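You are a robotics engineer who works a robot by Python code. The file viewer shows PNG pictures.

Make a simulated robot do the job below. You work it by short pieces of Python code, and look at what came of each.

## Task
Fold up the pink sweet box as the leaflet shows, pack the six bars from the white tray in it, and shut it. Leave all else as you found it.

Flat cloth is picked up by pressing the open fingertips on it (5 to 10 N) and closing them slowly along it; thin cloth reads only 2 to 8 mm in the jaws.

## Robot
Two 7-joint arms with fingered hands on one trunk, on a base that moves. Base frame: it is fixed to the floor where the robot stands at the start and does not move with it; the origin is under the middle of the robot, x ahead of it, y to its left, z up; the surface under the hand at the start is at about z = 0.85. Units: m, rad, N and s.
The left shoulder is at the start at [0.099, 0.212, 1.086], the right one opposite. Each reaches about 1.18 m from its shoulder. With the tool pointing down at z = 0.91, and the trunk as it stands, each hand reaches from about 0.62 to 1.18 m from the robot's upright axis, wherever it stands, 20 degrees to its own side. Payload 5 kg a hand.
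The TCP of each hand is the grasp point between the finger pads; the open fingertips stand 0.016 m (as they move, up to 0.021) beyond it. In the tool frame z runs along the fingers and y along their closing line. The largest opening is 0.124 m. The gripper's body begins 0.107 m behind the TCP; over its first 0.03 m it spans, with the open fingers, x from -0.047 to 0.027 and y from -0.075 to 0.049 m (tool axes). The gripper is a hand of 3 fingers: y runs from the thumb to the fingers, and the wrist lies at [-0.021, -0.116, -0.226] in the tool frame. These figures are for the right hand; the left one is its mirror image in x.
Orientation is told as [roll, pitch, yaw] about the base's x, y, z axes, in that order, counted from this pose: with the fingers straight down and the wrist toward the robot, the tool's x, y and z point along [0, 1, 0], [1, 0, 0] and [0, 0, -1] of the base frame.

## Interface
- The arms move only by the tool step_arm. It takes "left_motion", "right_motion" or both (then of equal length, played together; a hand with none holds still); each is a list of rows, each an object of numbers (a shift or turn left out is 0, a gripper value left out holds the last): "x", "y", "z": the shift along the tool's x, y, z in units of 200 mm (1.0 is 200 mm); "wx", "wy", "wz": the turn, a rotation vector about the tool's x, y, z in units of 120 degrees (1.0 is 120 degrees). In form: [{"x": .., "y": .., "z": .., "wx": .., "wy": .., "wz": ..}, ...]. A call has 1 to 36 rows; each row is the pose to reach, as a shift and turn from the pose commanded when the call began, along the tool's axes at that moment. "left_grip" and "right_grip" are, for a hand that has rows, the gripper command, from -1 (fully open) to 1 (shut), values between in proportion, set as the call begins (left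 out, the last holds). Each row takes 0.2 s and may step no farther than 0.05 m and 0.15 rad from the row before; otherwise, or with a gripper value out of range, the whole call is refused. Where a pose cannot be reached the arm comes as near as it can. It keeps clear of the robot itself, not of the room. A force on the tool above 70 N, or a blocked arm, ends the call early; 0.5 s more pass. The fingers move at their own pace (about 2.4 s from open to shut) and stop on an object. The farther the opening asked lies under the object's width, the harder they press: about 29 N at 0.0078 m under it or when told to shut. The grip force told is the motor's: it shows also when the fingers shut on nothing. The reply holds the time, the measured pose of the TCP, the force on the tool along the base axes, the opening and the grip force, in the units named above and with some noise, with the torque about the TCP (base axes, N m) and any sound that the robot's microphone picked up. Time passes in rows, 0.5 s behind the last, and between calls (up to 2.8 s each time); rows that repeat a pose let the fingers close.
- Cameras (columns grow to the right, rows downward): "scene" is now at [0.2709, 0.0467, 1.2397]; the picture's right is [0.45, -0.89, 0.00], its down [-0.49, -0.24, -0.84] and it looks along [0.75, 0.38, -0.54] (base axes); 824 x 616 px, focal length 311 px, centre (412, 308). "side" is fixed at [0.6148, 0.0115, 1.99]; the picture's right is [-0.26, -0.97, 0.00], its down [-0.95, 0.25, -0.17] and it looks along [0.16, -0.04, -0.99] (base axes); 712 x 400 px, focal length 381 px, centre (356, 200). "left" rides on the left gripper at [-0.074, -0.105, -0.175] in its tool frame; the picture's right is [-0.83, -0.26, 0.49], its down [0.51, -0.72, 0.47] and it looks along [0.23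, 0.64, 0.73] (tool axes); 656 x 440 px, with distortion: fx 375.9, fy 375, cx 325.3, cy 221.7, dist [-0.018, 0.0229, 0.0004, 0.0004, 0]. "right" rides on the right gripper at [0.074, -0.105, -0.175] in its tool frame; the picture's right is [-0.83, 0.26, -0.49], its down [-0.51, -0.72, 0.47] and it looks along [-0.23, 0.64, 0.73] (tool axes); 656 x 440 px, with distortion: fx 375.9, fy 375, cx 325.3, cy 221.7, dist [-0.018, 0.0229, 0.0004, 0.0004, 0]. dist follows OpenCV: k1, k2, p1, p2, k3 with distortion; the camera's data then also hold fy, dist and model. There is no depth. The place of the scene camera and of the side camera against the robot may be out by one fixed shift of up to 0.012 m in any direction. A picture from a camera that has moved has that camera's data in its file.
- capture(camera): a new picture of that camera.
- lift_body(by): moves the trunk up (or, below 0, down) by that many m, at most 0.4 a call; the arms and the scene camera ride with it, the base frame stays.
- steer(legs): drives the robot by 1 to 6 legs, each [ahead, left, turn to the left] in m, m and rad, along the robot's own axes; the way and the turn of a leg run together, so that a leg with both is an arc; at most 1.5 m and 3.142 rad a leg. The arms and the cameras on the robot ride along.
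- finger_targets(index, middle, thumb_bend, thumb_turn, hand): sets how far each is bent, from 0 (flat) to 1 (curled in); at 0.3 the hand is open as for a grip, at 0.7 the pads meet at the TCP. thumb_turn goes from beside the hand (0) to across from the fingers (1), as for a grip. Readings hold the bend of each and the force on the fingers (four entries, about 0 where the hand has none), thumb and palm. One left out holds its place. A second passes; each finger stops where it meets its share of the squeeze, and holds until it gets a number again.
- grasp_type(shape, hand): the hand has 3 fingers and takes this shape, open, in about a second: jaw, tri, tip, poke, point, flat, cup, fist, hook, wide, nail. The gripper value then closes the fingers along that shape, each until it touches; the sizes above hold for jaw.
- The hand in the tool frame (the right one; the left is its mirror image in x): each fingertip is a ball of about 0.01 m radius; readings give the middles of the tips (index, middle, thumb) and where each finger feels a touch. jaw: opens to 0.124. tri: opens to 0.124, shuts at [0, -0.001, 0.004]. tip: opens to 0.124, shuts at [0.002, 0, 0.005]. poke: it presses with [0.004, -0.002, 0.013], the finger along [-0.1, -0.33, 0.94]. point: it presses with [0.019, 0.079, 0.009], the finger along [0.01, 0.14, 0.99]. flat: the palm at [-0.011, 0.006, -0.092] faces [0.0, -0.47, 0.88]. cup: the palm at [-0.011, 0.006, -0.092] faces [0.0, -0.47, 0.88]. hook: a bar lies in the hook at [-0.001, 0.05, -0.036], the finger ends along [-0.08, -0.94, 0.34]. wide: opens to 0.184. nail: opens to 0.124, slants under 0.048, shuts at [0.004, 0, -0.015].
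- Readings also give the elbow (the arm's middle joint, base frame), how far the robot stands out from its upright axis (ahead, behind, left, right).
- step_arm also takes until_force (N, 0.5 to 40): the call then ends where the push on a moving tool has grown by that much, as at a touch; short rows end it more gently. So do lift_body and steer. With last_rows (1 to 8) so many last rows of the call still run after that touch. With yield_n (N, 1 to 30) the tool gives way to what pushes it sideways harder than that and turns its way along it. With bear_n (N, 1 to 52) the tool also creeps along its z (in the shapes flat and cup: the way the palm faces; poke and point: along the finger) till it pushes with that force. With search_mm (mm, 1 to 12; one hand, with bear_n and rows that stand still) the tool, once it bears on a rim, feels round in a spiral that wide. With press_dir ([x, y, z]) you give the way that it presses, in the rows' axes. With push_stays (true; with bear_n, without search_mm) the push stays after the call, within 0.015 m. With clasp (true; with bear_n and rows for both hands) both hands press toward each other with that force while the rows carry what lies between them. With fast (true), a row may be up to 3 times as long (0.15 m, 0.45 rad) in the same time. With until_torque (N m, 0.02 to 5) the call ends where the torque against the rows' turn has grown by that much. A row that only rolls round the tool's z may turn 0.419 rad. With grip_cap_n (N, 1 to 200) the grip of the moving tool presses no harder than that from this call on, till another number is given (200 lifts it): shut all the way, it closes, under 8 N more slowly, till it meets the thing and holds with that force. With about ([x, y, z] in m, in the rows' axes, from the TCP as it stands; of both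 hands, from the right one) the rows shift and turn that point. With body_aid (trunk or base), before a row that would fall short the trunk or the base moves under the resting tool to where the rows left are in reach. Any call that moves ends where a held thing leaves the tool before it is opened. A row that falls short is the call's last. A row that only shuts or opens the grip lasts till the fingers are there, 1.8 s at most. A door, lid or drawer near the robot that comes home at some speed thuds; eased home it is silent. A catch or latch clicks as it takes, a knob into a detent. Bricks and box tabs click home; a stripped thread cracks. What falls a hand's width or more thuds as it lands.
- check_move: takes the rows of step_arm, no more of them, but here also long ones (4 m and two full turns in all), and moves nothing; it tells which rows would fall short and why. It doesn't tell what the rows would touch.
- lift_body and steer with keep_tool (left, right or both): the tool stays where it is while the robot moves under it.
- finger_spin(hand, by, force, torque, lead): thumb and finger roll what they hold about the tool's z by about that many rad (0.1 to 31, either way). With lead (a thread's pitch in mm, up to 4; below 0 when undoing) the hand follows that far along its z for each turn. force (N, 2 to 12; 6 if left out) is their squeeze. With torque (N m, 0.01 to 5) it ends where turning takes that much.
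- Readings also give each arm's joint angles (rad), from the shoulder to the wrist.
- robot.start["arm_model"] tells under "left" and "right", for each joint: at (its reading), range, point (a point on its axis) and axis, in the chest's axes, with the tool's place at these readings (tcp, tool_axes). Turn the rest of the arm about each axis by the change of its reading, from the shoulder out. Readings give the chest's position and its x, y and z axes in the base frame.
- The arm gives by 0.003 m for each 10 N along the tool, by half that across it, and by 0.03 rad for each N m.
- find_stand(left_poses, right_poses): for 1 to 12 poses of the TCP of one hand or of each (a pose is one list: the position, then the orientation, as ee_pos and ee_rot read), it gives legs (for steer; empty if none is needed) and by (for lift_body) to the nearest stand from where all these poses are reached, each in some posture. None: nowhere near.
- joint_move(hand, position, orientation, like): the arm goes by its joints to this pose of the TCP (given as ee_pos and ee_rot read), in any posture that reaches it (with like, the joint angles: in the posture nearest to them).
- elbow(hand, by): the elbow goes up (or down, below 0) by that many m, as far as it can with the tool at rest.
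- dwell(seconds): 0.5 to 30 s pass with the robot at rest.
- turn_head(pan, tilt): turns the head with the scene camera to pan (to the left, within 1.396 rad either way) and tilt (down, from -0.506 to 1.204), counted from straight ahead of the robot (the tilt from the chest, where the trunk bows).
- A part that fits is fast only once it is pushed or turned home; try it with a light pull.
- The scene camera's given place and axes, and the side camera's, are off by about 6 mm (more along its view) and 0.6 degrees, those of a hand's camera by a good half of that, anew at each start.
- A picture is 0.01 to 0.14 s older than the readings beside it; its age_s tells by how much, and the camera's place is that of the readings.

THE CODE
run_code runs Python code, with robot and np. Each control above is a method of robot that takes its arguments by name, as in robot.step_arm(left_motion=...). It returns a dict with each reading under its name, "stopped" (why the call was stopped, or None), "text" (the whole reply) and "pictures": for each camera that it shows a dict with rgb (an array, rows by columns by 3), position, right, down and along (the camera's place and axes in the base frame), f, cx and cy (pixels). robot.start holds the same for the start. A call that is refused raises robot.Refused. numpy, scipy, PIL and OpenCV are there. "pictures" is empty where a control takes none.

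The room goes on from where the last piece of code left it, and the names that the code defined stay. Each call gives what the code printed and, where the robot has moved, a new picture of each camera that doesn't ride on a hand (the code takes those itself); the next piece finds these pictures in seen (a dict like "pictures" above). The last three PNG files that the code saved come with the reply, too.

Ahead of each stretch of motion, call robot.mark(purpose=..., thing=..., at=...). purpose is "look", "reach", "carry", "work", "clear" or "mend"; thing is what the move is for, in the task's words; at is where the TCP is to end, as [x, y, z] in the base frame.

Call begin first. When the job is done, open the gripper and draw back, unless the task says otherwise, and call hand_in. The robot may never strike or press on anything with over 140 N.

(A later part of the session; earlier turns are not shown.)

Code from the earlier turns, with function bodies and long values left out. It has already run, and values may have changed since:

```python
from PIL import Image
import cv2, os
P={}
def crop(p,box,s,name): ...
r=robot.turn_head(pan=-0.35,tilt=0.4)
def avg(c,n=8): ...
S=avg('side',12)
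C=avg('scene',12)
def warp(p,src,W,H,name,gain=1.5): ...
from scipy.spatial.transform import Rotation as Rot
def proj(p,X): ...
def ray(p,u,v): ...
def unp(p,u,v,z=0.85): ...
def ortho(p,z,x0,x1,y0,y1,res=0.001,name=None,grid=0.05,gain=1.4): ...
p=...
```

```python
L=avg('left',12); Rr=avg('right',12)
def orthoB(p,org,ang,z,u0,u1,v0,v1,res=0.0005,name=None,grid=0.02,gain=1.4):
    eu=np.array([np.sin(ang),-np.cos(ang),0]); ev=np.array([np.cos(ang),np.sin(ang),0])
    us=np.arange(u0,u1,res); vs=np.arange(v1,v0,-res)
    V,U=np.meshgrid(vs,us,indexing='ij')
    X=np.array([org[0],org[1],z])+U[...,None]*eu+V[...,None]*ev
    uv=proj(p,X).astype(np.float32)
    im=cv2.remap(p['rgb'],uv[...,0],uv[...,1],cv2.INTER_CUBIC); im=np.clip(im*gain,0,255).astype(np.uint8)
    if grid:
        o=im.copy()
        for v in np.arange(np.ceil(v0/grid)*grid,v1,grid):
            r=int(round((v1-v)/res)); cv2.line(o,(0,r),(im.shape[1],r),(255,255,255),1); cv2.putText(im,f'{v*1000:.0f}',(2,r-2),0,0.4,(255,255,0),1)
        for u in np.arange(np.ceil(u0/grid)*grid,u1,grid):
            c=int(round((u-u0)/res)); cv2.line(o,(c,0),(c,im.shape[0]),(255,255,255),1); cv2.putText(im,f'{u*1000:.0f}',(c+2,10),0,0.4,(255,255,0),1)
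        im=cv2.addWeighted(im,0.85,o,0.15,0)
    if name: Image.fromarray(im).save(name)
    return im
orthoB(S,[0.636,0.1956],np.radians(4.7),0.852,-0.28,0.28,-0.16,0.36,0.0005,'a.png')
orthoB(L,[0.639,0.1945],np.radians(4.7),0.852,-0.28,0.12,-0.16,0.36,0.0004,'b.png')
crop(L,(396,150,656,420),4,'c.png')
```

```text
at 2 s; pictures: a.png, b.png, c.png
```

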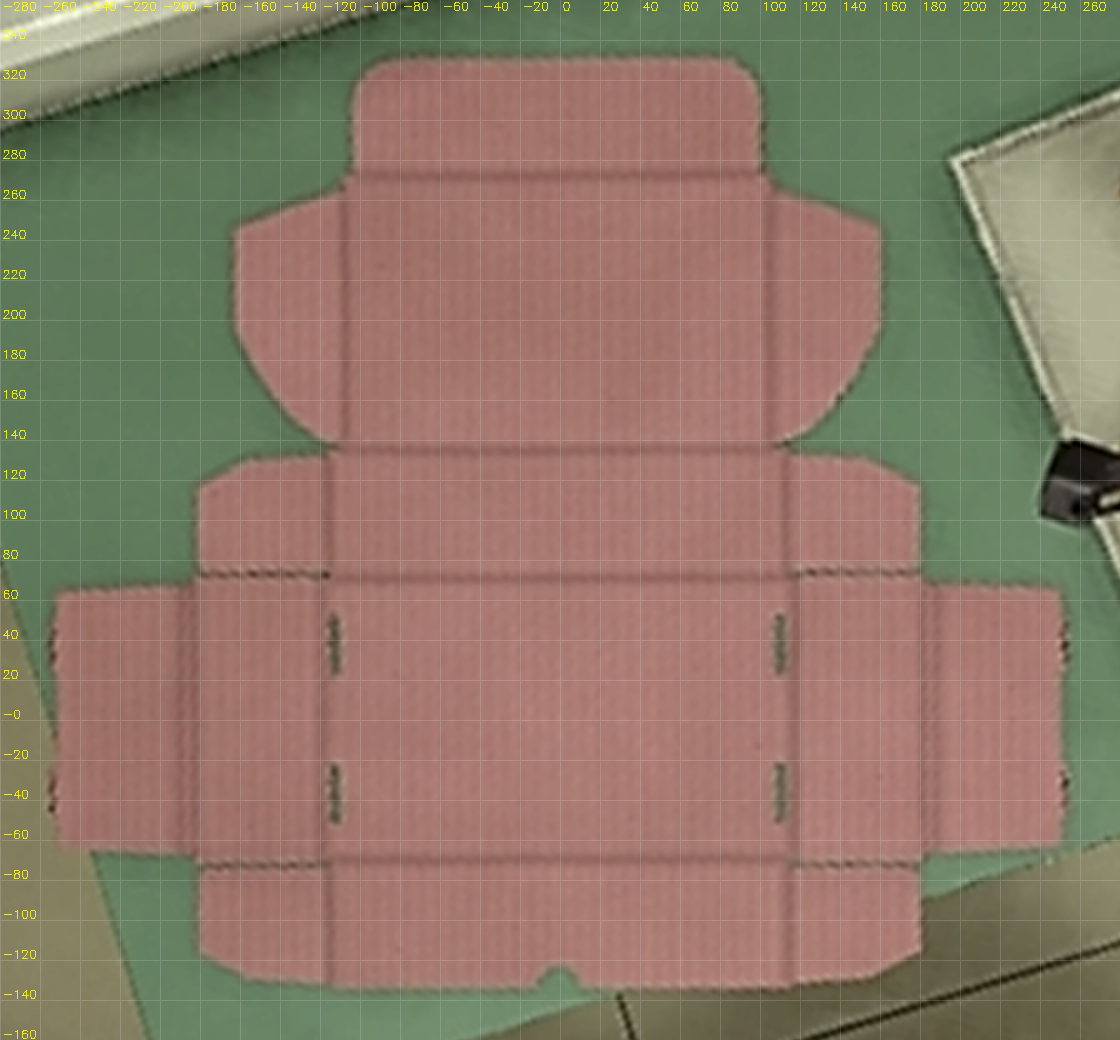

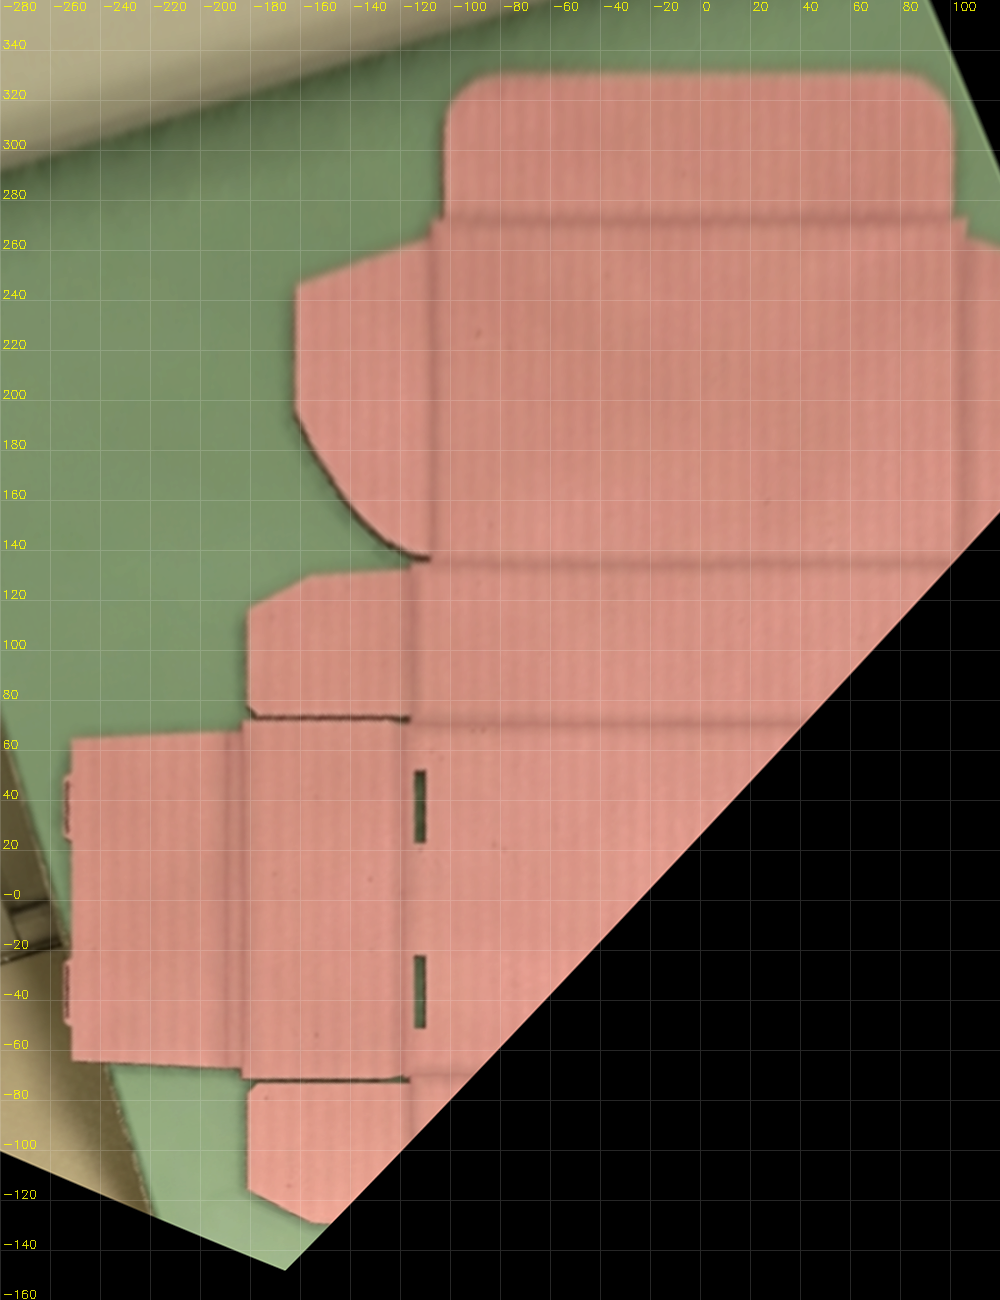

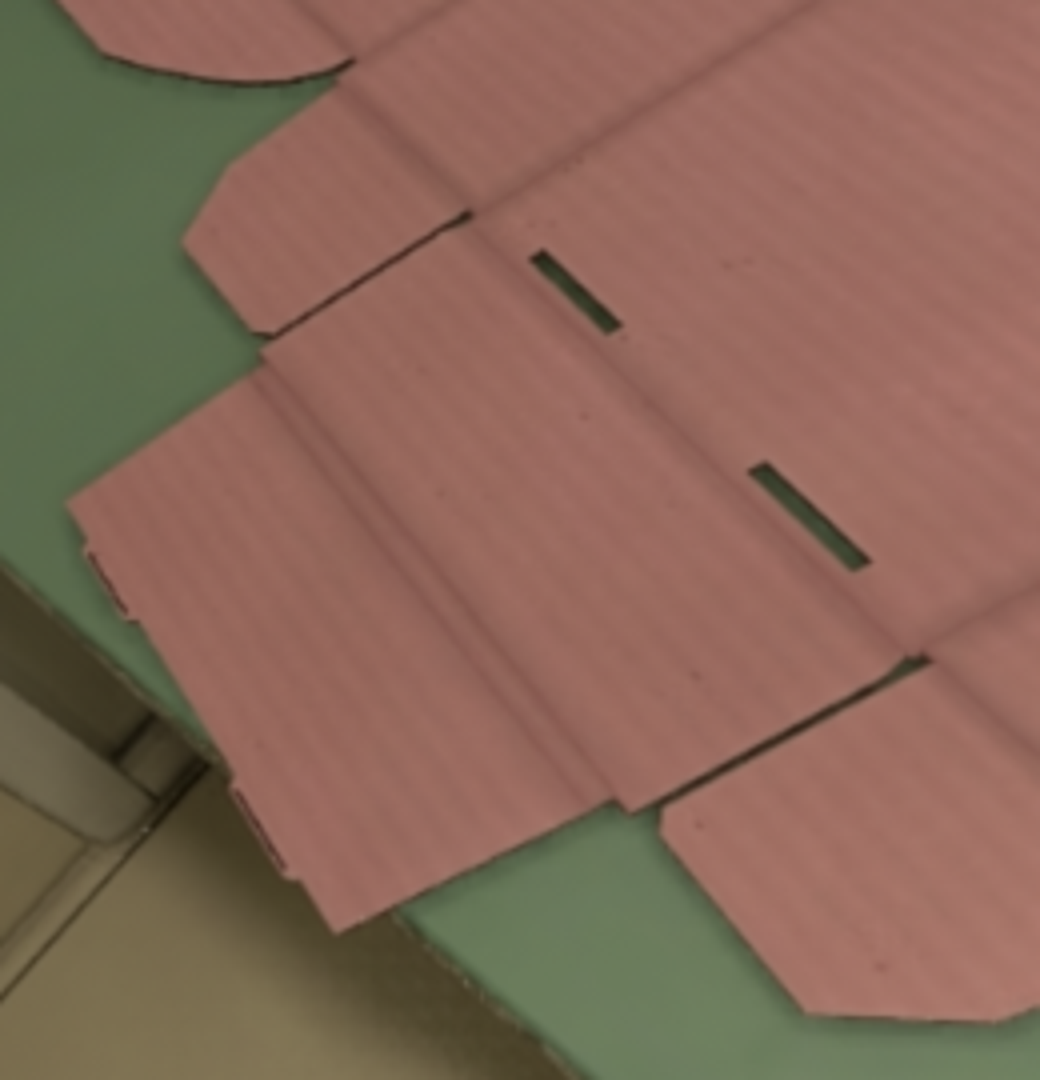

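```python
AM=robot.start['arm_model']
R0=np.array([[0,1,0],[1,0,0],[0,0,-1.]]).T
def rpy2R(r): return Rot.from_euler('xyz',r).as_matrix()@R0
def R2rpy(R): return Rot.from_matrix(R@R0.T).as_euler('xyz')
def rv(v): return Rot.from_rotvec(v).as_matrix()
def fk(h,q,ch):
    m=AM[h]; R=np.eye(3); t=np.zeros(3); pts=[]; axs=[]
    for i in range(7):
        a=np.array(m['axis'][i]); a=a/np.linalg.norm(a); p=np.array(m['point'][i])
        pts.append(R@p+t); axs.append(R@a)
        Ri=rv(a*(q[i]-m['at'][i])); t=R@(p-Ri@p)+t; R=R@Ri
    cp,cR=ch
    T=np.array(m['tool_axes']).T
    return cR@(R@np.array(m['tcp'])+t)+cp, cR@R@T, np.array(pts)@cR.T+cp, np.array(axs)@cR.T
def chest(r): return np.array(r['chest position']),np.array(r['chest axes']).T
def ik(h,p,R,q0,ch,it=60,mid=0.0):
    q=np.array(q0,float); rg=np.array(AM[h]['range'])
    for k in range(it):
        x,Rc,pts,axs=fk(h,q,ch)
        e=np.r_[p-x,0.3*Rot.from_matrix(R@Rc.T).as_rotvec()]
        J=np.vstack([np.cross(axs,x-pts).T,0.3*axs.T])
        Jp=J.T@np.linalg.inv(J@J.T+1e-4*np.eye(6))
        dq=Jp@e
        if mid and k<it-8:
            s=(q-rg.mean(1))/((rg[:,1]-rg[:,0])/2)
            dq+=(np.eye(7)-Jp@J)@(-mid*s**5)
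        n=np.abs(dq).max()
        if n>0.2: dq*=0.2/n
        q=np.clip(q+dq,rg[:,0]+0.03,rg[:,1]-0.03)
        if not mid and np.linalg.norm(e)<1e-4: break
    return q,np.linalg.norm(e),pts
st=robot.start
for h in ['left','right']:
    x,R,pts,axs=fk(h,st[h+'_joint angles'],chest(st)); print(x,R2rpy(R)); print(pts.round(3))
# box frame
BX=dict(o=np.array([0.6385,0.1947,0.85]),a=np.radians(4.7))
def Bm(b=None):
    b=b or BX; a=b['a']; return np.array([[np.sin(a),-np.cos(a),0],[np.cos(a),np.sin(a),0],[0,0,1]]).T
def W(u,v,w=0,b=None):
    b=b or BX; return b['o']+Bm(b)@np.array([u,v,w])/1000
def toB(X,b=None):
    b=b or BX; return (np.asarray(X)-b['o'])@Bm(b)*1000
def HR(yaw=0,lean=0,roll=0,b=None):
    b=b or BX
    return rv([0,0,b['a']+np.radians(yaw)])@R0@rv([-np.radians(lean),0,0])@rv([0,np.radians(roll),0])
np.set_printoptions(precision=3,suppress=True,linewidth=160)
def chest_at(x,y,hd,ch0=chest(st)):
    Rz=rv([0,0,hd]); return Rz@ch0[0]+[x,y,0],Rz@ch0[1]
tests={'left':[((-60,0,10),(-90,20,0)),((-170,0,30),(0,0,-40)),((-250,0,10),(-90,15,0)),((-110,0,30),(-90,0,0)),((-60,-40,10),(-30,0,0))],
'right':[((90,-90,20),(0,30,0)),((140,240,10),(-10,-15,0)),((140,40,170),(0,0,40)),((170,0,30),(0,0,40)),((250,0,10),(90,15,0)),((110,0,30),(90,0,0)),((60,0,10),(90,20,0))]}
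for back in [0.75,0.85,0.95]:
    s=W(0,-back*1000); ch=chest_at(s[0],s[1],BX['a']); print('stand',s)
    for h in tests:
        for (pp,oo) in tests[h]:
            out=[]
            for q0 in [st['left_joint angles'],st['right_joint angles']]:
                q,e,pts=ik(h,W(*pp),HR(*oo),q0,ch,it=80,mid=0.2)
                out.append(f"{e:.3f} {q.round(1)} ez={pts[3][2]:.2f}")
            print(h,pp,oo,' | '.join(out))
```

```text
[0.58329994 0.47494386 1.06692685] [-0.00048715 -0.00085253  0.00035823]
[[0.099 0.128 1.086]
 [0.099 0.212 1.086]
 [0.101 0.355 1.075]
 [0.137 0.69  1.069]
 [0.254 0.649 1.146]
 [0.467 0.496 1.292]
 [0.5   0.496 1.248]]
[ 0.83084429 -0.102459    1.05828752] [ 0.00010769  0.00032404 -0.00064434]
[[ 0.099 -0.128  1.086]
 [ 0.099 -0.211  1.086]
 [ 0.216 -0.294  1.081]
 [ 0.508 -0.461  1.084]
 [ 0.596 -0.364  1.149]
 [ 0.715 -0.124  1.284]
 [ 0.748 -0.124  1.24 ]]
stand [-0.109  0.133  0.85 ]
left (-60, 0, 10) (-90, 20, 0) 0.000 [-0.9  2.3  1.4  1.7  2.5 -0.8 -1.2] ez=1.09 | 0.299 [ 1.5  0.5 -0.5  1.6 -1.5  1.5 -3. ] ez=0.82
left (-170, 0, 30) (0, 0, -40) 0.000 [-0.4  2.1  0.7  2.   1.3 -0.3  1.4] ez=1.21 | 0.000 [ 1.7  1.1 -1.1  2.  -1.9  0.8 -2. ] ez=0.99
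left (-250, 0, 10) (-90, 15, 0) 0.000 [-0.8  2.1  1.3  1.6  2.5 -1.1 -1.4] ez=1.11 | 0.353 [ 1.5  0.6 -0.3  1.5 -1.5  1.8 -3. ] ez=0.84
left (-110, 0, 30) (-90, 0, 0) 0.000 [-0.7  2.3  1.3  1.7  2.2 -1.  -0.9] ez=1.16 | 0.268 [ 1.7  0.6 -0.8  1.6 -1.5  1.6 -3. ] ez=0.92
left (-60, -40, 10) (-30, 0, 0) 0.000 [-0.5  2.4  1.1  2.1  1.2 -0.8  1. ] ez=1.21 | 0.000 [ 2.2  0.8 -1.5  2.1 -2.   1.1 -2.3] ez=1.07
right (90, -90, 20) (0, 30, 0) 0.000 [-0.6  2.4  1.   2.5  0.3 -1.5  2. ] ez=1.17 | 0.030 [ 2.3  0.8 -1.9  2.5 -2.8  1.6 -1.4] ez=1.10
right (140, 240, 10) (-10, -15, 0) 0.152 [-0.8  2.5  1.4  1.1  1.5 -1.2  0.9] ez=1.13 | 0.000 [ 2.2  0.4 -1.6  1.  -1.8  1.3 -2.3] ez=1.11
right (140, 40, 170) (0, 0, 40) 0.000 [-0.3  2.1  1.   1.9  1.7 -0.5  1.2] ez=1.23 | 0.000 [ 2.   1.  -1.1  1.9 -1.7  1.  -2. ] ez=1.04
right (170, 0, 30) (0, 0, 40) 0.000 [-0.4  2.1  0.7  2.   1.3 -0.3  1.4] ez=1.21 | 0.000 [ 1.7  1.1 -1.1  2.  -1.9  0.8 -2. ] ez=0.99
right (250, 0, 10) (90, 15, 0) 0.000 [-0.8  2.1  1.3  1.6  2.5 -1.1 -1.4] ez=1.11 | 0.354 [ 1.5  0.6 -0.3  1.5 -1.5  1.8 -3. ] ez=0.84
right (110, 0, 30) (90, 0, 0) 0.000 [-0.7  2.3  1.3  1.7  2.2 -1.  -0.9] ez=1.16 | 0.268 [ 1.7  0.6 -0.8  1.6 -1.5  1.6 -3. ] ez=0.92
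right (60, 0, 10) (90, 20, 0) 0.000 [-0.9  2.3  1.4  1.7  2.5 -0.8 -1.2] ez=1.09 | 0.299 [ 1.5  0.5 -0.5  1.6 -1.5  1.5 -3. ] ez=0.82
stand [-0.209  0.125  0.85 ]
left (-60, 0, 10) (-90, 20, 0) 0.000 [-1.   2.5  1.5  1.3  2.5 -1.  -1.3] ez=1.07 | 0.363 [ 1.7  0.3 -0.5  1.2 -1.5  1.5 -3. ] ez=0.88
left (-170, 0, 30) (0, 0, -40) 0.000 [-0.6  2.2  0.9  1.7  1.7 -0.3  1. ] ez=1.18 | 0.000 [ 1.8  1.  -1.2  1.7 -1.8  0.8 -2.2] ez=1.00
left (-250, 0, 10) (-90, 15, 0) 0.000 [-0.9  2.3  1.5  1.2  2.5 -1.2 -1.4] ez=1.09 | 0.423 [ 1.7  0.5 -0.5  1.  -1.5  1.7 -3. ] ez=0.92
left (-110, 0, 30) (-90, 0, 0) 0.000 [-0.8  2.5  1.4  1.3  2.3 -1.1 -1.1] ez=1.13 | 0.334 [ 1.9  0.5 -0.9  1.2 -1.5  1.6 -3. ] ez=0.97
left (-60, -40, 10) (-30, 0, 0) 0.000 [-0.6  2.5  1.1  1.8  1.3 -0.8  0.8] ez=1.20 | 0.000 [ 2.2  0.7 -1.6  1.8 -1.9  1.  -2.5] ez=1.09
right (90, -90, 20) (0, 30, 0) 0.000 [-0.7  2.4  1.1  2.2  0.3 -1.3  1.9] ez=1.17 | 0.019 [ 2.2  0.8 -1.8  2.2 -2.8  1.4 -1.5] ez=1.08
right (140, 240, 10) (-10, -15, 0) 0.327 [-0.9  2.5  1.4  0.7  1.5 -1.2  0.7] ez=1.11 | 0.015 [ 2.2 -0.  -1.5  0.1 -1.7  1.2 -2.8] ez=1.09
right (140, 40, 170) (0, 0, 40) 0.000 [-0.5  2.3  1.2  1.6  1.9 -0.6  0.9] ez=1.21 | 0.000 [ 2.   0.9 -1.1  1.6 -1.7  1.  -2.2] ez=1.04
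right (170, 0, 30) (0, 0, 40) 0.000 [-0.6  2.2  0.9  1.7  1.7 -0.3  1. ] ez=1.18 | 0.000 [ 1.8  1.  -1.2  1.7 -1.8  0.8 -2.2] ez=1.00
right (250, 0, 10) (90, 15, 0) 0.000 [-0.9  2.3  1.5  1.2  2.5 -1.2 -1.4] ez=1.09 | 0.424 [ 1.7  0.5 -0.5  1.  -1.5  1.7 -3. ] ez=0.92
right (110, 0, 30) (90, 0, 0) 0.000 [-0.8  2.5  1.4  1.3  2.3 -1.1 -1.1] ez=1.13 | 0.334 [ 1.9  0.5 -0.9  1.2 -1.5  1.6 -3. ] ez=0.97
right (60, 0, 10) (90, 20, 0) 0.000 [-1.   2.5  1.5  1.3  2.5 -1.  -1.3] ez=1.07 | 0.363 [ 1.7  0.3 -0.5  1.2 -1.5  1.5 -3. ] ez=0.88
stand [-0.308  0.117  0.85 ]
left (-60, 0, 10) (-90, 20, 0) 0.138 [-1.   2.5  1.6  0.9  2.5 -1.2 -1.4] ez=1.06 | 0.523 [ 2.1  0.1 -0.7  0.2 -1.4  1.5 -3. ] ez=1.05
left (-170, 0, 30) (0, 0, -40) 0.000 [-0.8  2.3  1.2  1.4  2.  -0.4  0.6] ez=1.14 | 0.000 [ 1.9  0.8 -1.2  1.4 -1.6  0.8 -2.4] ez=0.99
left (-250, 0, 10) (-90, 15, 0) 0.060 [-1.   2.5  1.6  0.6  2.4 -1.5 -1.5] ez=1.06 | 0.528 [ 2.1  0.3 -0.7  0.2 -1.4  1.7 -3. ] ez=1.03
left (-110, 0, 30) (-90, 0, 0) 0.146 [-0.9  2.5  1.5  0.9  2.2 -1.3 -1.2] ez=1.11 | 0.496 [ 2.2  0.1 -1.   0.2 -1.5  1.6 -3. ] ez=1.09
left (-60, -40, 10) (-30, 0, 0) 0.024 [-0.7  2.5  1.2  1.5  1.5 -0.8  0.5] ez=1.16 | 0.000 [ 2.2  0.6 -1.6  1.5 -1.8  1.  -2.7] ez=1.09
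right (90, -90, 20) (0, 30, 0) 0.000 [-0.7  2.4  1.1  2.   0.3 -1.1  1.8] ez=1.16 | 0.006 [ 2.2  0.8 -1.7  2.  -2.8  1.2 -1.6] ez=1.07
right (140, 240, 10) (-10, -15, 0) 0.518 [-0.9  2.5  1.4  0.4  1.6 -1.2  0.5] ez=1.10 | 0.104 [ 2.2 -0.  -1.3  0.1 -2.   1.1 -2.8] ez=1.07
right (140, 40, 170) (0, 0, 40) 0.000 [-0.7  2.4  1.3  1.3  2.  -0.7  0.7] ez=1.17 | 0.000 [ 2.1  0.7 -1.1  1.3 -1.6  1.  -2.4] ez=1.05
right (170, 0, 30) (0, 0, 40) 0.000 [-0.8  2.3  1.2  1.4  2.  -0.4  0.6] ez=1.14 | 0.000 [ 1.9  0.8 -1.2  1.4 -1.6  0.8 -2.4] ez=0.99
right (250, 0, 10) (90, 15, 0) 0.060 [-1.   2.5  1.6  0.6  2.4 -1.5 -1.5] ez=1.06 | 0.528 [ 2.1  0.3 -0.7  0.3 -1.4  1.7 -3. ] ez=1.03
right (110, 0, 30) (90, 0, 0) 0.145 [-0.9  2.5  1.5  0.9  2.2 -1.3 -1.2] ez=1.11 | 0.496 [ 2.2  0.1 -1.   0.2 -1.5  1.6 -3. ] ez=1.09
right (60, 0, 10) (90, 20, 0) 0.138 [-1.   2.5  1.6  0.9  2.5 -1.2 -1.4] ez=1.06 | 0.523 [ 2.1  0.1 -0.7  0.2 -1.4  1.5 -3. ] ez=1.05
at 2 s; pictures: none, as the robot has not moved
```

```python
crop(P['scene'],(60,10,320,270),4,'a.png')
crop(C,(250,90,420,320),5,'b.png')
crop(P['scene'],(630,0,824,280),4,'c.png')
for uv in [(93,440),(0,520),(320,470)]: print(unp(P['scene'],*uv,0))
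```

```text
[0.386 1.687 0.   ]
[0.075 1.597 0.   ]
[0.731 0.696 0.   ]
at 2 s; pictures: a.png, b.png, c.png
```

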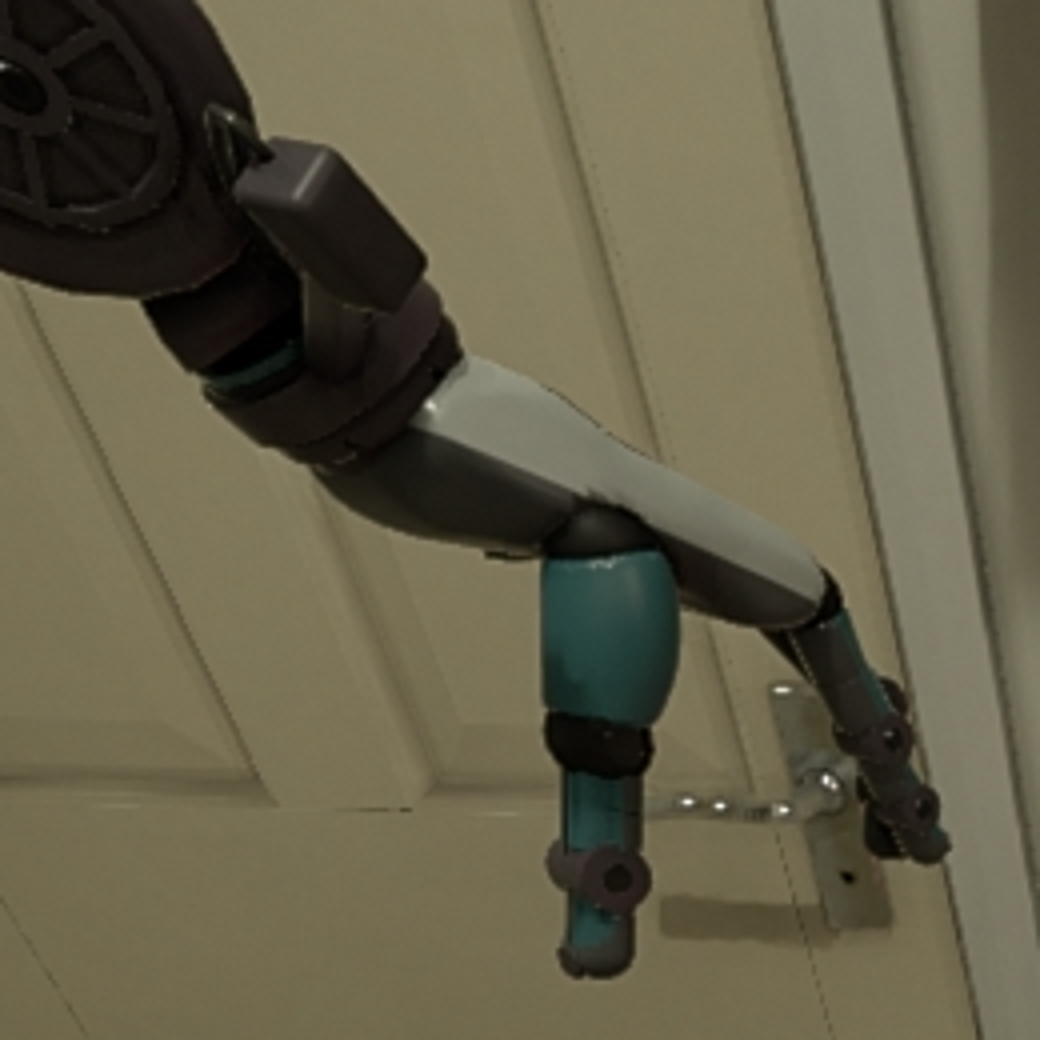

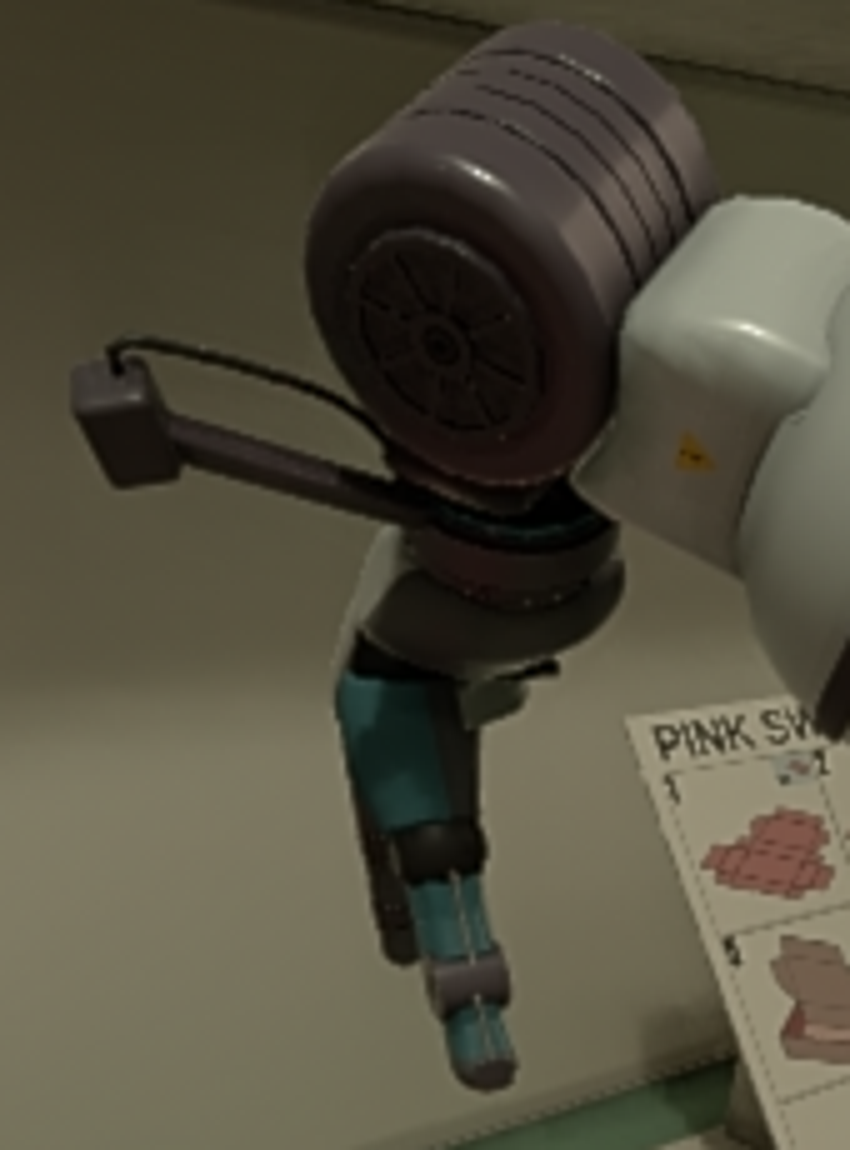

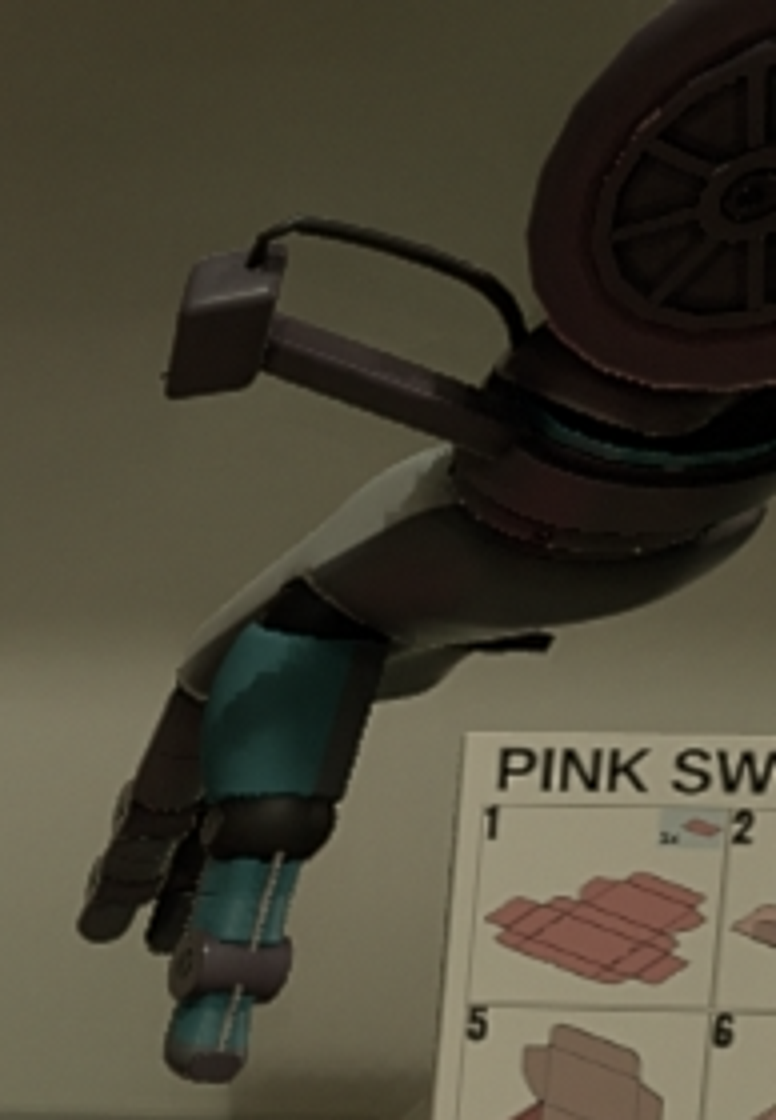

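```python
from scipy.optimize import least_squares
# points of the blank picked in the first scene ortho picture (col,row) and their model coordinates
pk=[((360,750),(-115.5,-134.5)),((655,723),(115.5,-134.5)),((354,672),(-116.5,-72)),((648,644),(116.5,-72)),((336,488),(-116.5,72)),((636,459),(116.5,72)),
((164,513),(-251.5,65)),((178,677),(-251.5,-65)),((806,453),(251.5,65)),((821,618),(251.5,-65)),((258,269),(-162,246)),((669,233),(162,246)),((345,532),(-112,37.5)),((354,626),(-112,-37.5)),((630,504),(112,37.5)),((639,599),(112,-37.5))]
p=P['scene']
uv=np.array([proj(p,[1.1-r*0.0008,0.6-c*0.0008,0.85]) for (c,r),m in pk]); X=np.array([W(m[0],m[1],1.5) for _,m in pk])
def tipsW(r,h): return np.array(r[h+'_ee_pos'])+np.array(r[h+'_fingertips'])@rpy2R(r[h+'_ee_rot']).T
tl=tipsW(st,'left'); tr=tipsW(st,'right')
print(proj(p,tl),proj(p,tr))
uv2=np.array([[60+600/4,10+945/4],[60+928/4,10+843/4],[630+207/4,1045/4],[630+104/4,917/4]]); X2=np.array([tl[2],tl[0],tr[2],tr[0]])
def corr(p,c):
    q=dict(p); Rc=np.array([p['right'],p['down'],p['along']]).T
    q['position']=p['position']+Rc@c[:3]; Rn=Rc@rv(c[3:6]); q['right'],q['down'],q['along']=Rn.T; return q
def res(c):
    q=corr(p,c); return np.r_[(proj(q,X+[c[7],c[8],c[6]])-uv).ravel(),0.7*(proj(q,X2)-uv2).ravel(),c[:3]/0.01,c[3:6]/0.01,c[6:]/0.003]
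s=least_squares(res,np.zeros(9)); print(s.x*1000,s.fun.round(1)); CS=s.x[:6]
def toolview(p,pos,R,name,x0=0,res=0.0004):
    ys=np.arange(-0.2,0.14,res); zs=np.arange(-0.3,0.04,res); Z,Y=np.meshgrid(zs,ys,indexing='ij')
    X=np.array(pos)+np.stack([np.full_like(Y,x0),Y,Z],-1)@R.T
    uv=proj(p,X).astype(np.float32); im=cv2.remap(p['rgb'],uv[...,0],uv[...,1],cv2.INTER_CUBIC); im=np.clip(im*1.8,0,255).astype(np.uint8); o=im.copy()
    for z in np.arange(-0.3,0.04,0.02):
        r=int(round((z+0.3)/res)); cv2.line(o,(0,r),(2000,r),(255,255,255),1); cv2.putText(im,f'{z*1000:.0f}',(2,r-2),0,0.4,(255,255,0),1)
    for y in np.arange(-0.2,0.14,0.02):
        c=int(round((y+0.2)/res)); cv2.line(o,(c,0),(c,2000),(255,255,255),1); cv2.putText(im,f'{y*1000:.0f}',(c+2,10),0,0.4,(255,255,0),1)
    Image.fromarray(cv2.addWeighted(im,0.8,o,0.2,0)).save(name)
toolview(corr(p,CS),st['left_ee_pos'],rpy2R(st['left_ee_rot']),'a.png',x0=-0.003)
ortho(corr(p,CS),0.85,0.35,1.1,-0.35,0.6,0.0008,'b.png');
```

```text
[[295.766 227.19 ]
 [285.106 225.506]
 [216.337 254.438]] [[655.339 238.437]
 [673.017 241.081]
 [678.47  272.342]]
[ 0.898 11.111  7.288  0.452  3.659  6.374 -4.457  0.642  5.507] [-0.1  0.2 -0.1  0.3 -0.5 -0.7  0.7  0.   0.  -0.4 -1.4 -0.4  0.4 -0.3  0.2  0.3  0.3 -0.2  0.2  0.4 -0.3  0.   1.  -0.2  0.3 -0.4 -0.2 -0.   0.5  0.1  0.1
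  0.4  0.3  0.4 -0.1 -0.2 -1.   0.3 -0.1  0.2  0.1  1.1  0.7  0.   0.4  0.6 -1.5  0.2  1.8]
at 2 s; pictures: a.png, b.png
```

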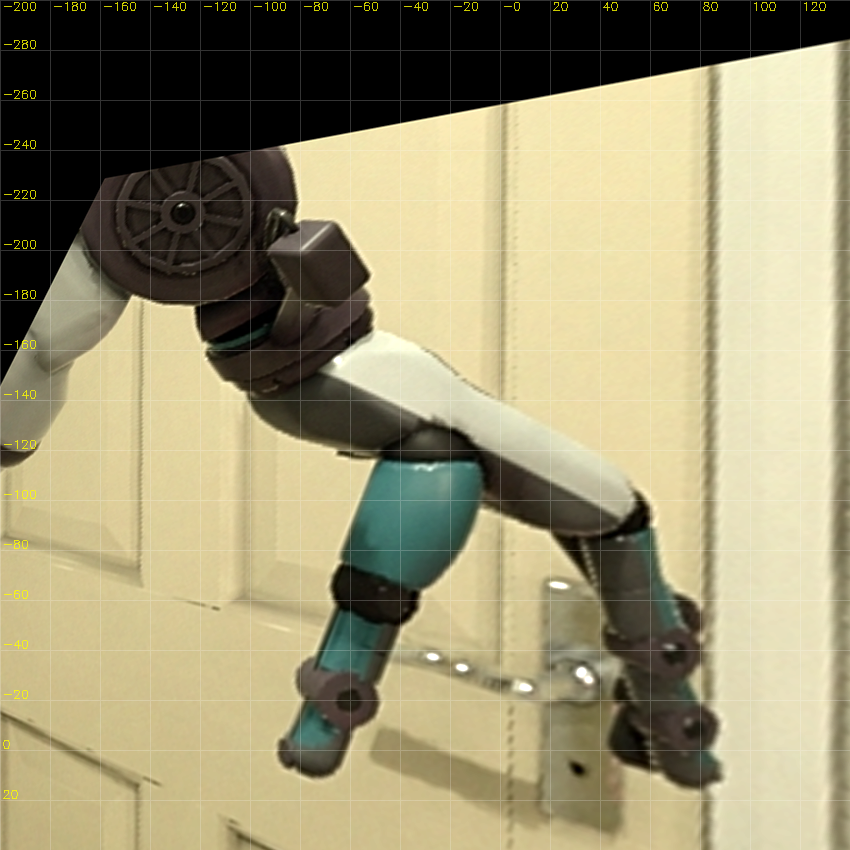

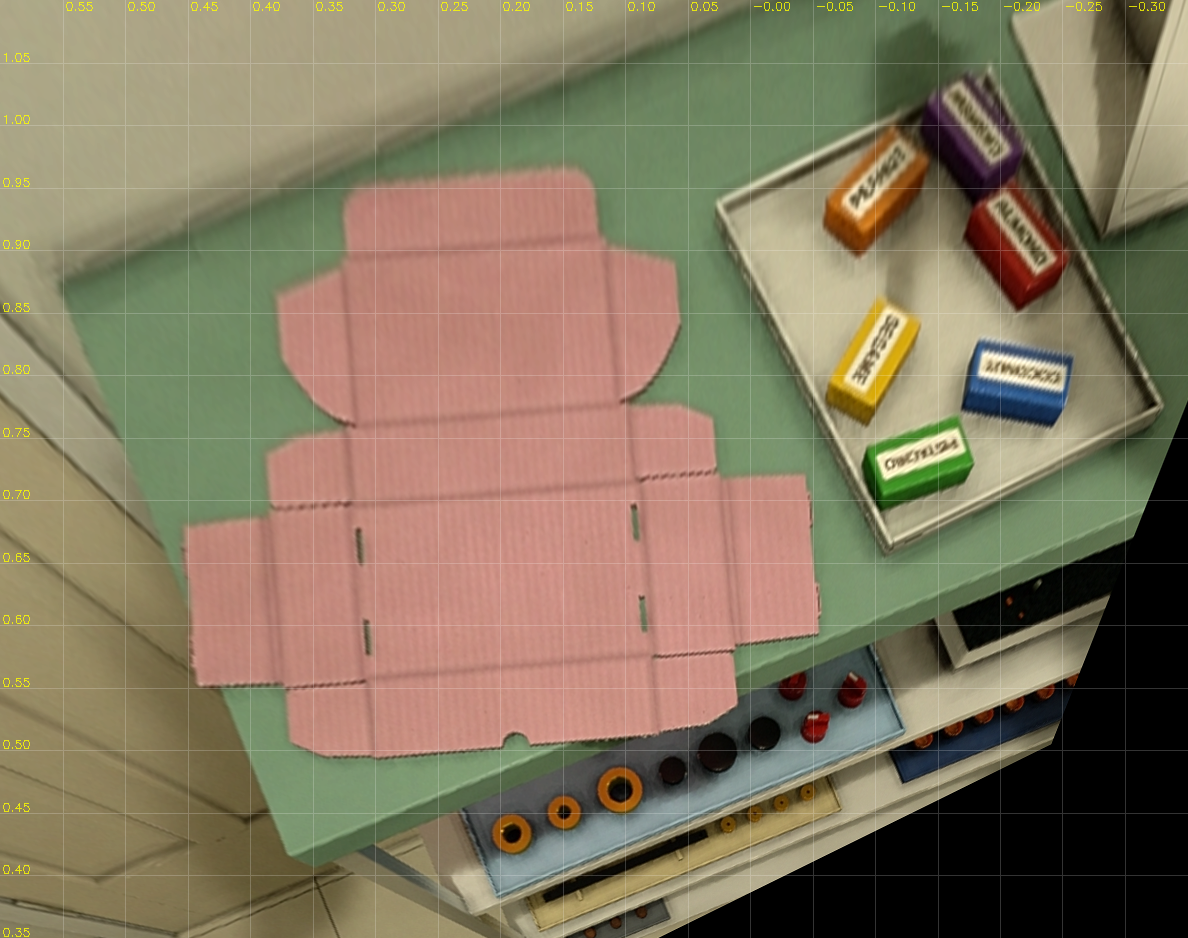

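```python
ST={'last':r if 'left_ee_pos' in r else st}; CMD={}
def pose(h,r=None):
    r=r or ST['last']; return np.array(r[h+'_ee_pos']),rpy2R(r[h+'_ee_rot'])
def upd(r,hands=('left','right'),keep=()):
    ST['last']=r
    for h in hands:
        if h not in keep: CMD[h]=pose(h,r)
    return r
def ypr(R,b=None):
    b=b or BX; M=R0.T@rv([0,0,-b['a']])@R; e=Rot.from_matrix(M).as_euler('ZXY',degrees=True); return np.array([-e[0],-e[1],e[2]])
def show(r=None,hands=('left','right')):
    r=r or ST['last']; print('t',r.get('clock'),'stopped:',r.get('stopped'))
    for h in hands:
        p,R=pose(h,r)
        print(h,'B',toB(p).round(1),'ylr',ypr(R).round(1),'F(B)',(np.array(r[h+'_force'])@Bm()).round(1),'open',r[h+'_opening'],'grip',r[h+'_gripper_force'],r[h+'_shape'],'q',np.round(r[h+'_joint angles'],2))
        print('    tipsB',toB(tipsW(r,h)).round(1).tolist(),'ff',r[h+'_finger forces'])
    known=('left_','right_','clock','trunk travel','robot x','stands out','chest ','head pan')
    for l in r['text'].split('\n'):
        if not l.startswith(known) or 'touch' in l: print('  >',l)
s=W(0,-760); print(s)
robot.mark(purpose='reach',thing='pink sweet box',at=[0.72,0.10,1.06])
hd=BX['a']; d=rv([0,0,-hd/2])@np.array([s[0],s[1],0])
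r=upd(robot.steer(legs=[[float(d[0]),float(d[1]),float(hd)]])); print(r['text'])
r=upd(robot.turn_head(pan=0.0,tilt=0.6)); show()
```

```text
[-0.119  0.132  0.85 ]
clock: 4.0
left_ee_pos: [0.4254, 0.6535, 1.0673]
left_ee_rot: [0.0, -0.001, 0.08]
left_force: [0.5, 0.1, -0.1]
left_wrist_torque: [0.0, -0.03, -0.01]
left_opening: 0.1236
left_gripper_force: 0.3
left_shape: jaw
left_bend: [0.3, 0.3, 0.3, 0.97]
left_finger forces: [0.0, 0.0, 0.1, 0.0, 0.0, 0.0]
left_fingertips: [[-0.0088, 0.0712, 0.004], [0.0163, 0.071, 0.0046], [-0.0001, -0.0721, 0.0017]]
left_joint angles: [0.85, 1.494, 0.339, 2.131, 1.464, -1.532, 0.534]
left_elbow: [-0.0339, 0.8279, 1.0681]
right_ee_pos: [0.7198, 0.0975, 1.0589]
right_ee_rot: [0.0, 0.0, 0.081]
right_force: [-0.5, 0.4, 0.0]
right_wrist_torque: [-0.01, 0.04, -0.02]
right_opening: 0.1233
right_gripper_force: 0.0
right_shape: jaw
right_bend: [0.3, 0.3, 0.3, 0.97]
right_finger forces: [0.1, 0.0, 0.0, 0.0, 0.0, 0.1]
right_fingertips: [[0.0091, 0.0708, 0.004], [-0.0161, 0.0727, 0.005], [0.0008, -0.0721, 0.002]]
right_joint angles: [2.155, 0.613, -1.077, 1.726, -2.11, 1.693, -2.203]
right_elbow: [0.4275, -0.288, 1.0846]
trunk travel left (down, up): [-0.275, 0.288]
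robot x, y, heading: [-0.1159, 0.1335, 0.082]
stands out: [0.927, 0.297, 0.772, 0.554]
chest position: [-0.0349, 0.1389, 1.0971]
chest axes: [[0.8046, 0.0652, -0.5903], [-0.0806, 0.9967, 0.0002], [0.5884, 0.0475, 0.8072]]
head pan, tilt: [-0.349, 0.401]
t 5.3 stopped: None
left B [-475.  -175.2  217.4] ylr [-0.1  0.1  0. ] F(B) [0.7 0.2 0. ] open 0.1236 grip 0.1 jaw q [ 0.85  1.49  0.34  2.13  1.46 -1.53  0.53]
    tipsB [[-466.0, -104.0, 213.5], [-491.1, -104.1, 212.9], [-475.0, -247.3, 215.6]] ff [0.0, 0.0, 0.0, 0.0, 0.0, 0.0]
right B [103.3  72.7 209.2] ylr [-0.1 -0.   0. ] F(B) [-0.2 -0.3 -0.9] open 0.1233 grip 0.1 jaw q [ 2.15  0.61 -1.08  1.73 -2.11  1.69 -2.2 ]
    tipsB [[94.3, 143.5, 205.2], [119.5, 145.4, 204.2], [102.4, 0.6, 207.2]] ff [0.1, 0.0, 0.0, 0.0, 0.0, 0.1]
at 5 s; pictures: scene, side
```

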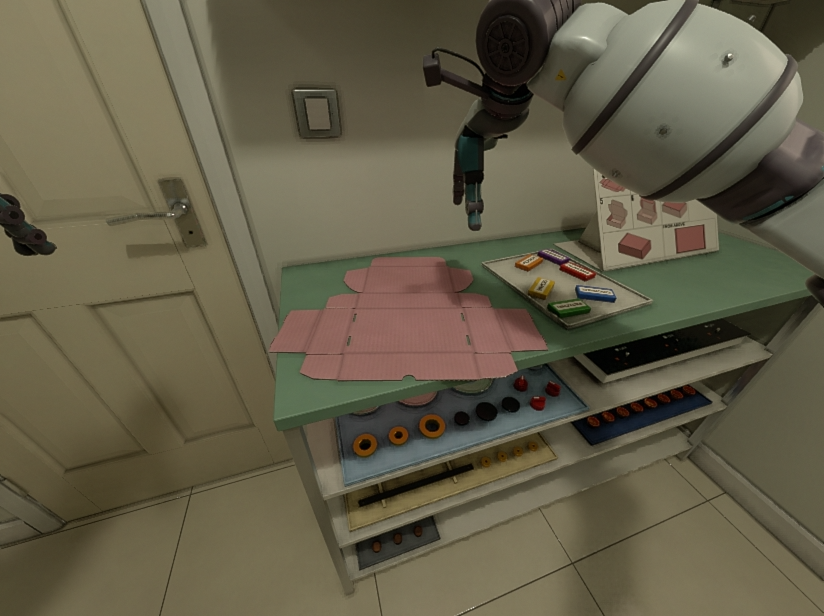

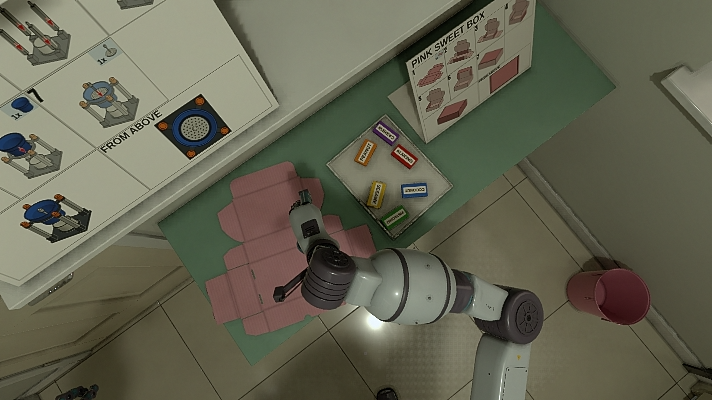

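```python
S1=avg('side',8); C1=avg('scene',8); R1=avg('right',8)
def hinge(p,a,ang):
    T=np.eye(4); R=rv(np.array(a,float)*np.radians(ang)); T[:3,:3]=R; p=np.array([p[0],p[1],0.8]); T[:3,3]=p-R@p; return T
def panels(A):
    g=lambda k:A.get(k,0.); out={}; I=np.eye(4)
    def add(n,T,pts,m=1): 
        P_=np.array([[m*x,y,1.5 if n=='base' or n.startswith('slot') else 0.8,1] for x,y in pts]); out[n]=(P_@T.T)[:,:3]
    add('base',I,[(-117.5,-70.5),(117.5,-70.5),(117.5,70.5),(-117.5,70.5)])
    Tf=hinge((0,-70.5),(-1,0,0),g('f')); Tb=hinge((0,70.5),(1,0,0),g('b')); Tl=Tb@hinge((0,134.5),(1,0,0),g('lid')); Tt=Tl@hinge((0,272),(1,0,0),g('tuck'))
    add('f',Tf,[(-115.5,-70.5),(115.5,-70.5),(115.5,-134.5),(11,-134.5),(7,-126),(0,-123),(-7,-126),(-11,-134.5),(-115.5,-134.5)])
    add('b',Tb,[(-115.5,70.5),(115.5,70.5),(115.5,134.5),(-115.5,134.5)])
    add('lid',Tl,[(-107,134.5),(107,134.5),(107,272),(-107,272)])
    add('tuck',Tt,[(-102,272),(102,272),(102,311),(96,325),(82,331),(-82,331),(-96,325),(-102,311)])
    for m,s in [(1,'R'),(-1,'L')]:
        ax=(0,-m,0)
        ear=[(115.5,73),(178,73),(181,76),(181,116),(157,130),(115.5,132)]
        add('ef'+s,Tf@hinge((m*115.5,0),ax,g('ef'+s)),[(x,-y) for x,y in ear],m)
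        add('eb'+s,Tb@hinge((m*115.5,0),ax,g('eb'+s)),ear,m)
        add('d'+s,Tl@hinge((m*107,0),ax,g('d'+s)),[(107,136),(120,139),(133,149),(147,167),(162,196),(162,246),(107,265)],m)
        Ts=hinge((m*117.5,0),ax,g('s'+s)); Tp=Ts@hinge((m*183,0),ax,g('i'+s)/2); Ti=Tp@hinge((m*189.5,0),ax,g('i'+s)/2)
        add('s'+s,Ts,[(117.5,-71.5),(183,-71.5),(183,71.5),(117.5,71.5)],m)
        add('i'+s,Ti,[(189.5,-68),(251.5,-65),(251.5,-50),(254.5,-49),(254.5,-25),(251.5,-24),(251.5,24),(254.5,25),(254.5,49),(251.5,50),(251.5,65),(189.5,68)],m)
        for k in (1,-1): add(f'slot{s}{k}',I,[(109.5,k*23),(114.5,k*23),(114.5,k*52),(109.5,k*52)],m)
    return out
def BW(Pb,b=None):
    b=b or BX; return b['o']+np.asarray(Pb)@Bm(b).T/1000
CORR={'scene':CS,'side':np.zeros(6),'left':np.zeros(6),'right':np.zeros(6)}
def cam(c,n=3):
    p=corr(avg(c,n),CORR[c]); p['name']=c; return p
def overlay(p,A,name,box=None,s=2,b=None,only=None,gain=1.3,pts=None):
    H,Wd=p['rgb'].shape[:2]; box=box or (0,0,Wd,H)
    im=cv2.resize(p['rgb'][box[1]:box[3],box[0]:box[2]],None,fx=s,fy=s,interpolation=cv2.INTER_CUBIC); im=np.clip(im*gain,0,255).astype(np.uint8)
    f=lambda X:(proj(p,X)+0.0-np.array(box[:2]))*s
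    if A is not None:
        o=im.copy()
        for n,Pb in panels(A).items():
            if only and n not in only: continue
            q=f(BW(Pb,b))
            if np.abs(q).max()<8000: cv2.polylines(o,[(q*16).astype(np.int32)],True,(0,255,255),1,cv2.LINE_AA,4)
        im=cv2.addWeighted(im,0.35,o,0.65,0)
    if pts is not None:
        for q in f(np.array(pts)):
            if np.abs(q).max()<8000: cv2.circle(im,tuple(int(v) for v in q),3,(255,255,0),-1)
    Image.fromarray(im).save(name)
overlay(R1,{},'a.png',pts=tipsW(ST['last'],'right'))
overlay(corr(C1,CS),{},'b.png',box=(260,180,560,400),s=4,pts=tipsW(ST['last'],'right'))
overlay(S1,{},'c.png',box=(190,100,460,350),s=4,pts=tipsW(ST['last'],'right'))
```

```text
at 5 s; pictures: a.png, b.png, c.png
```

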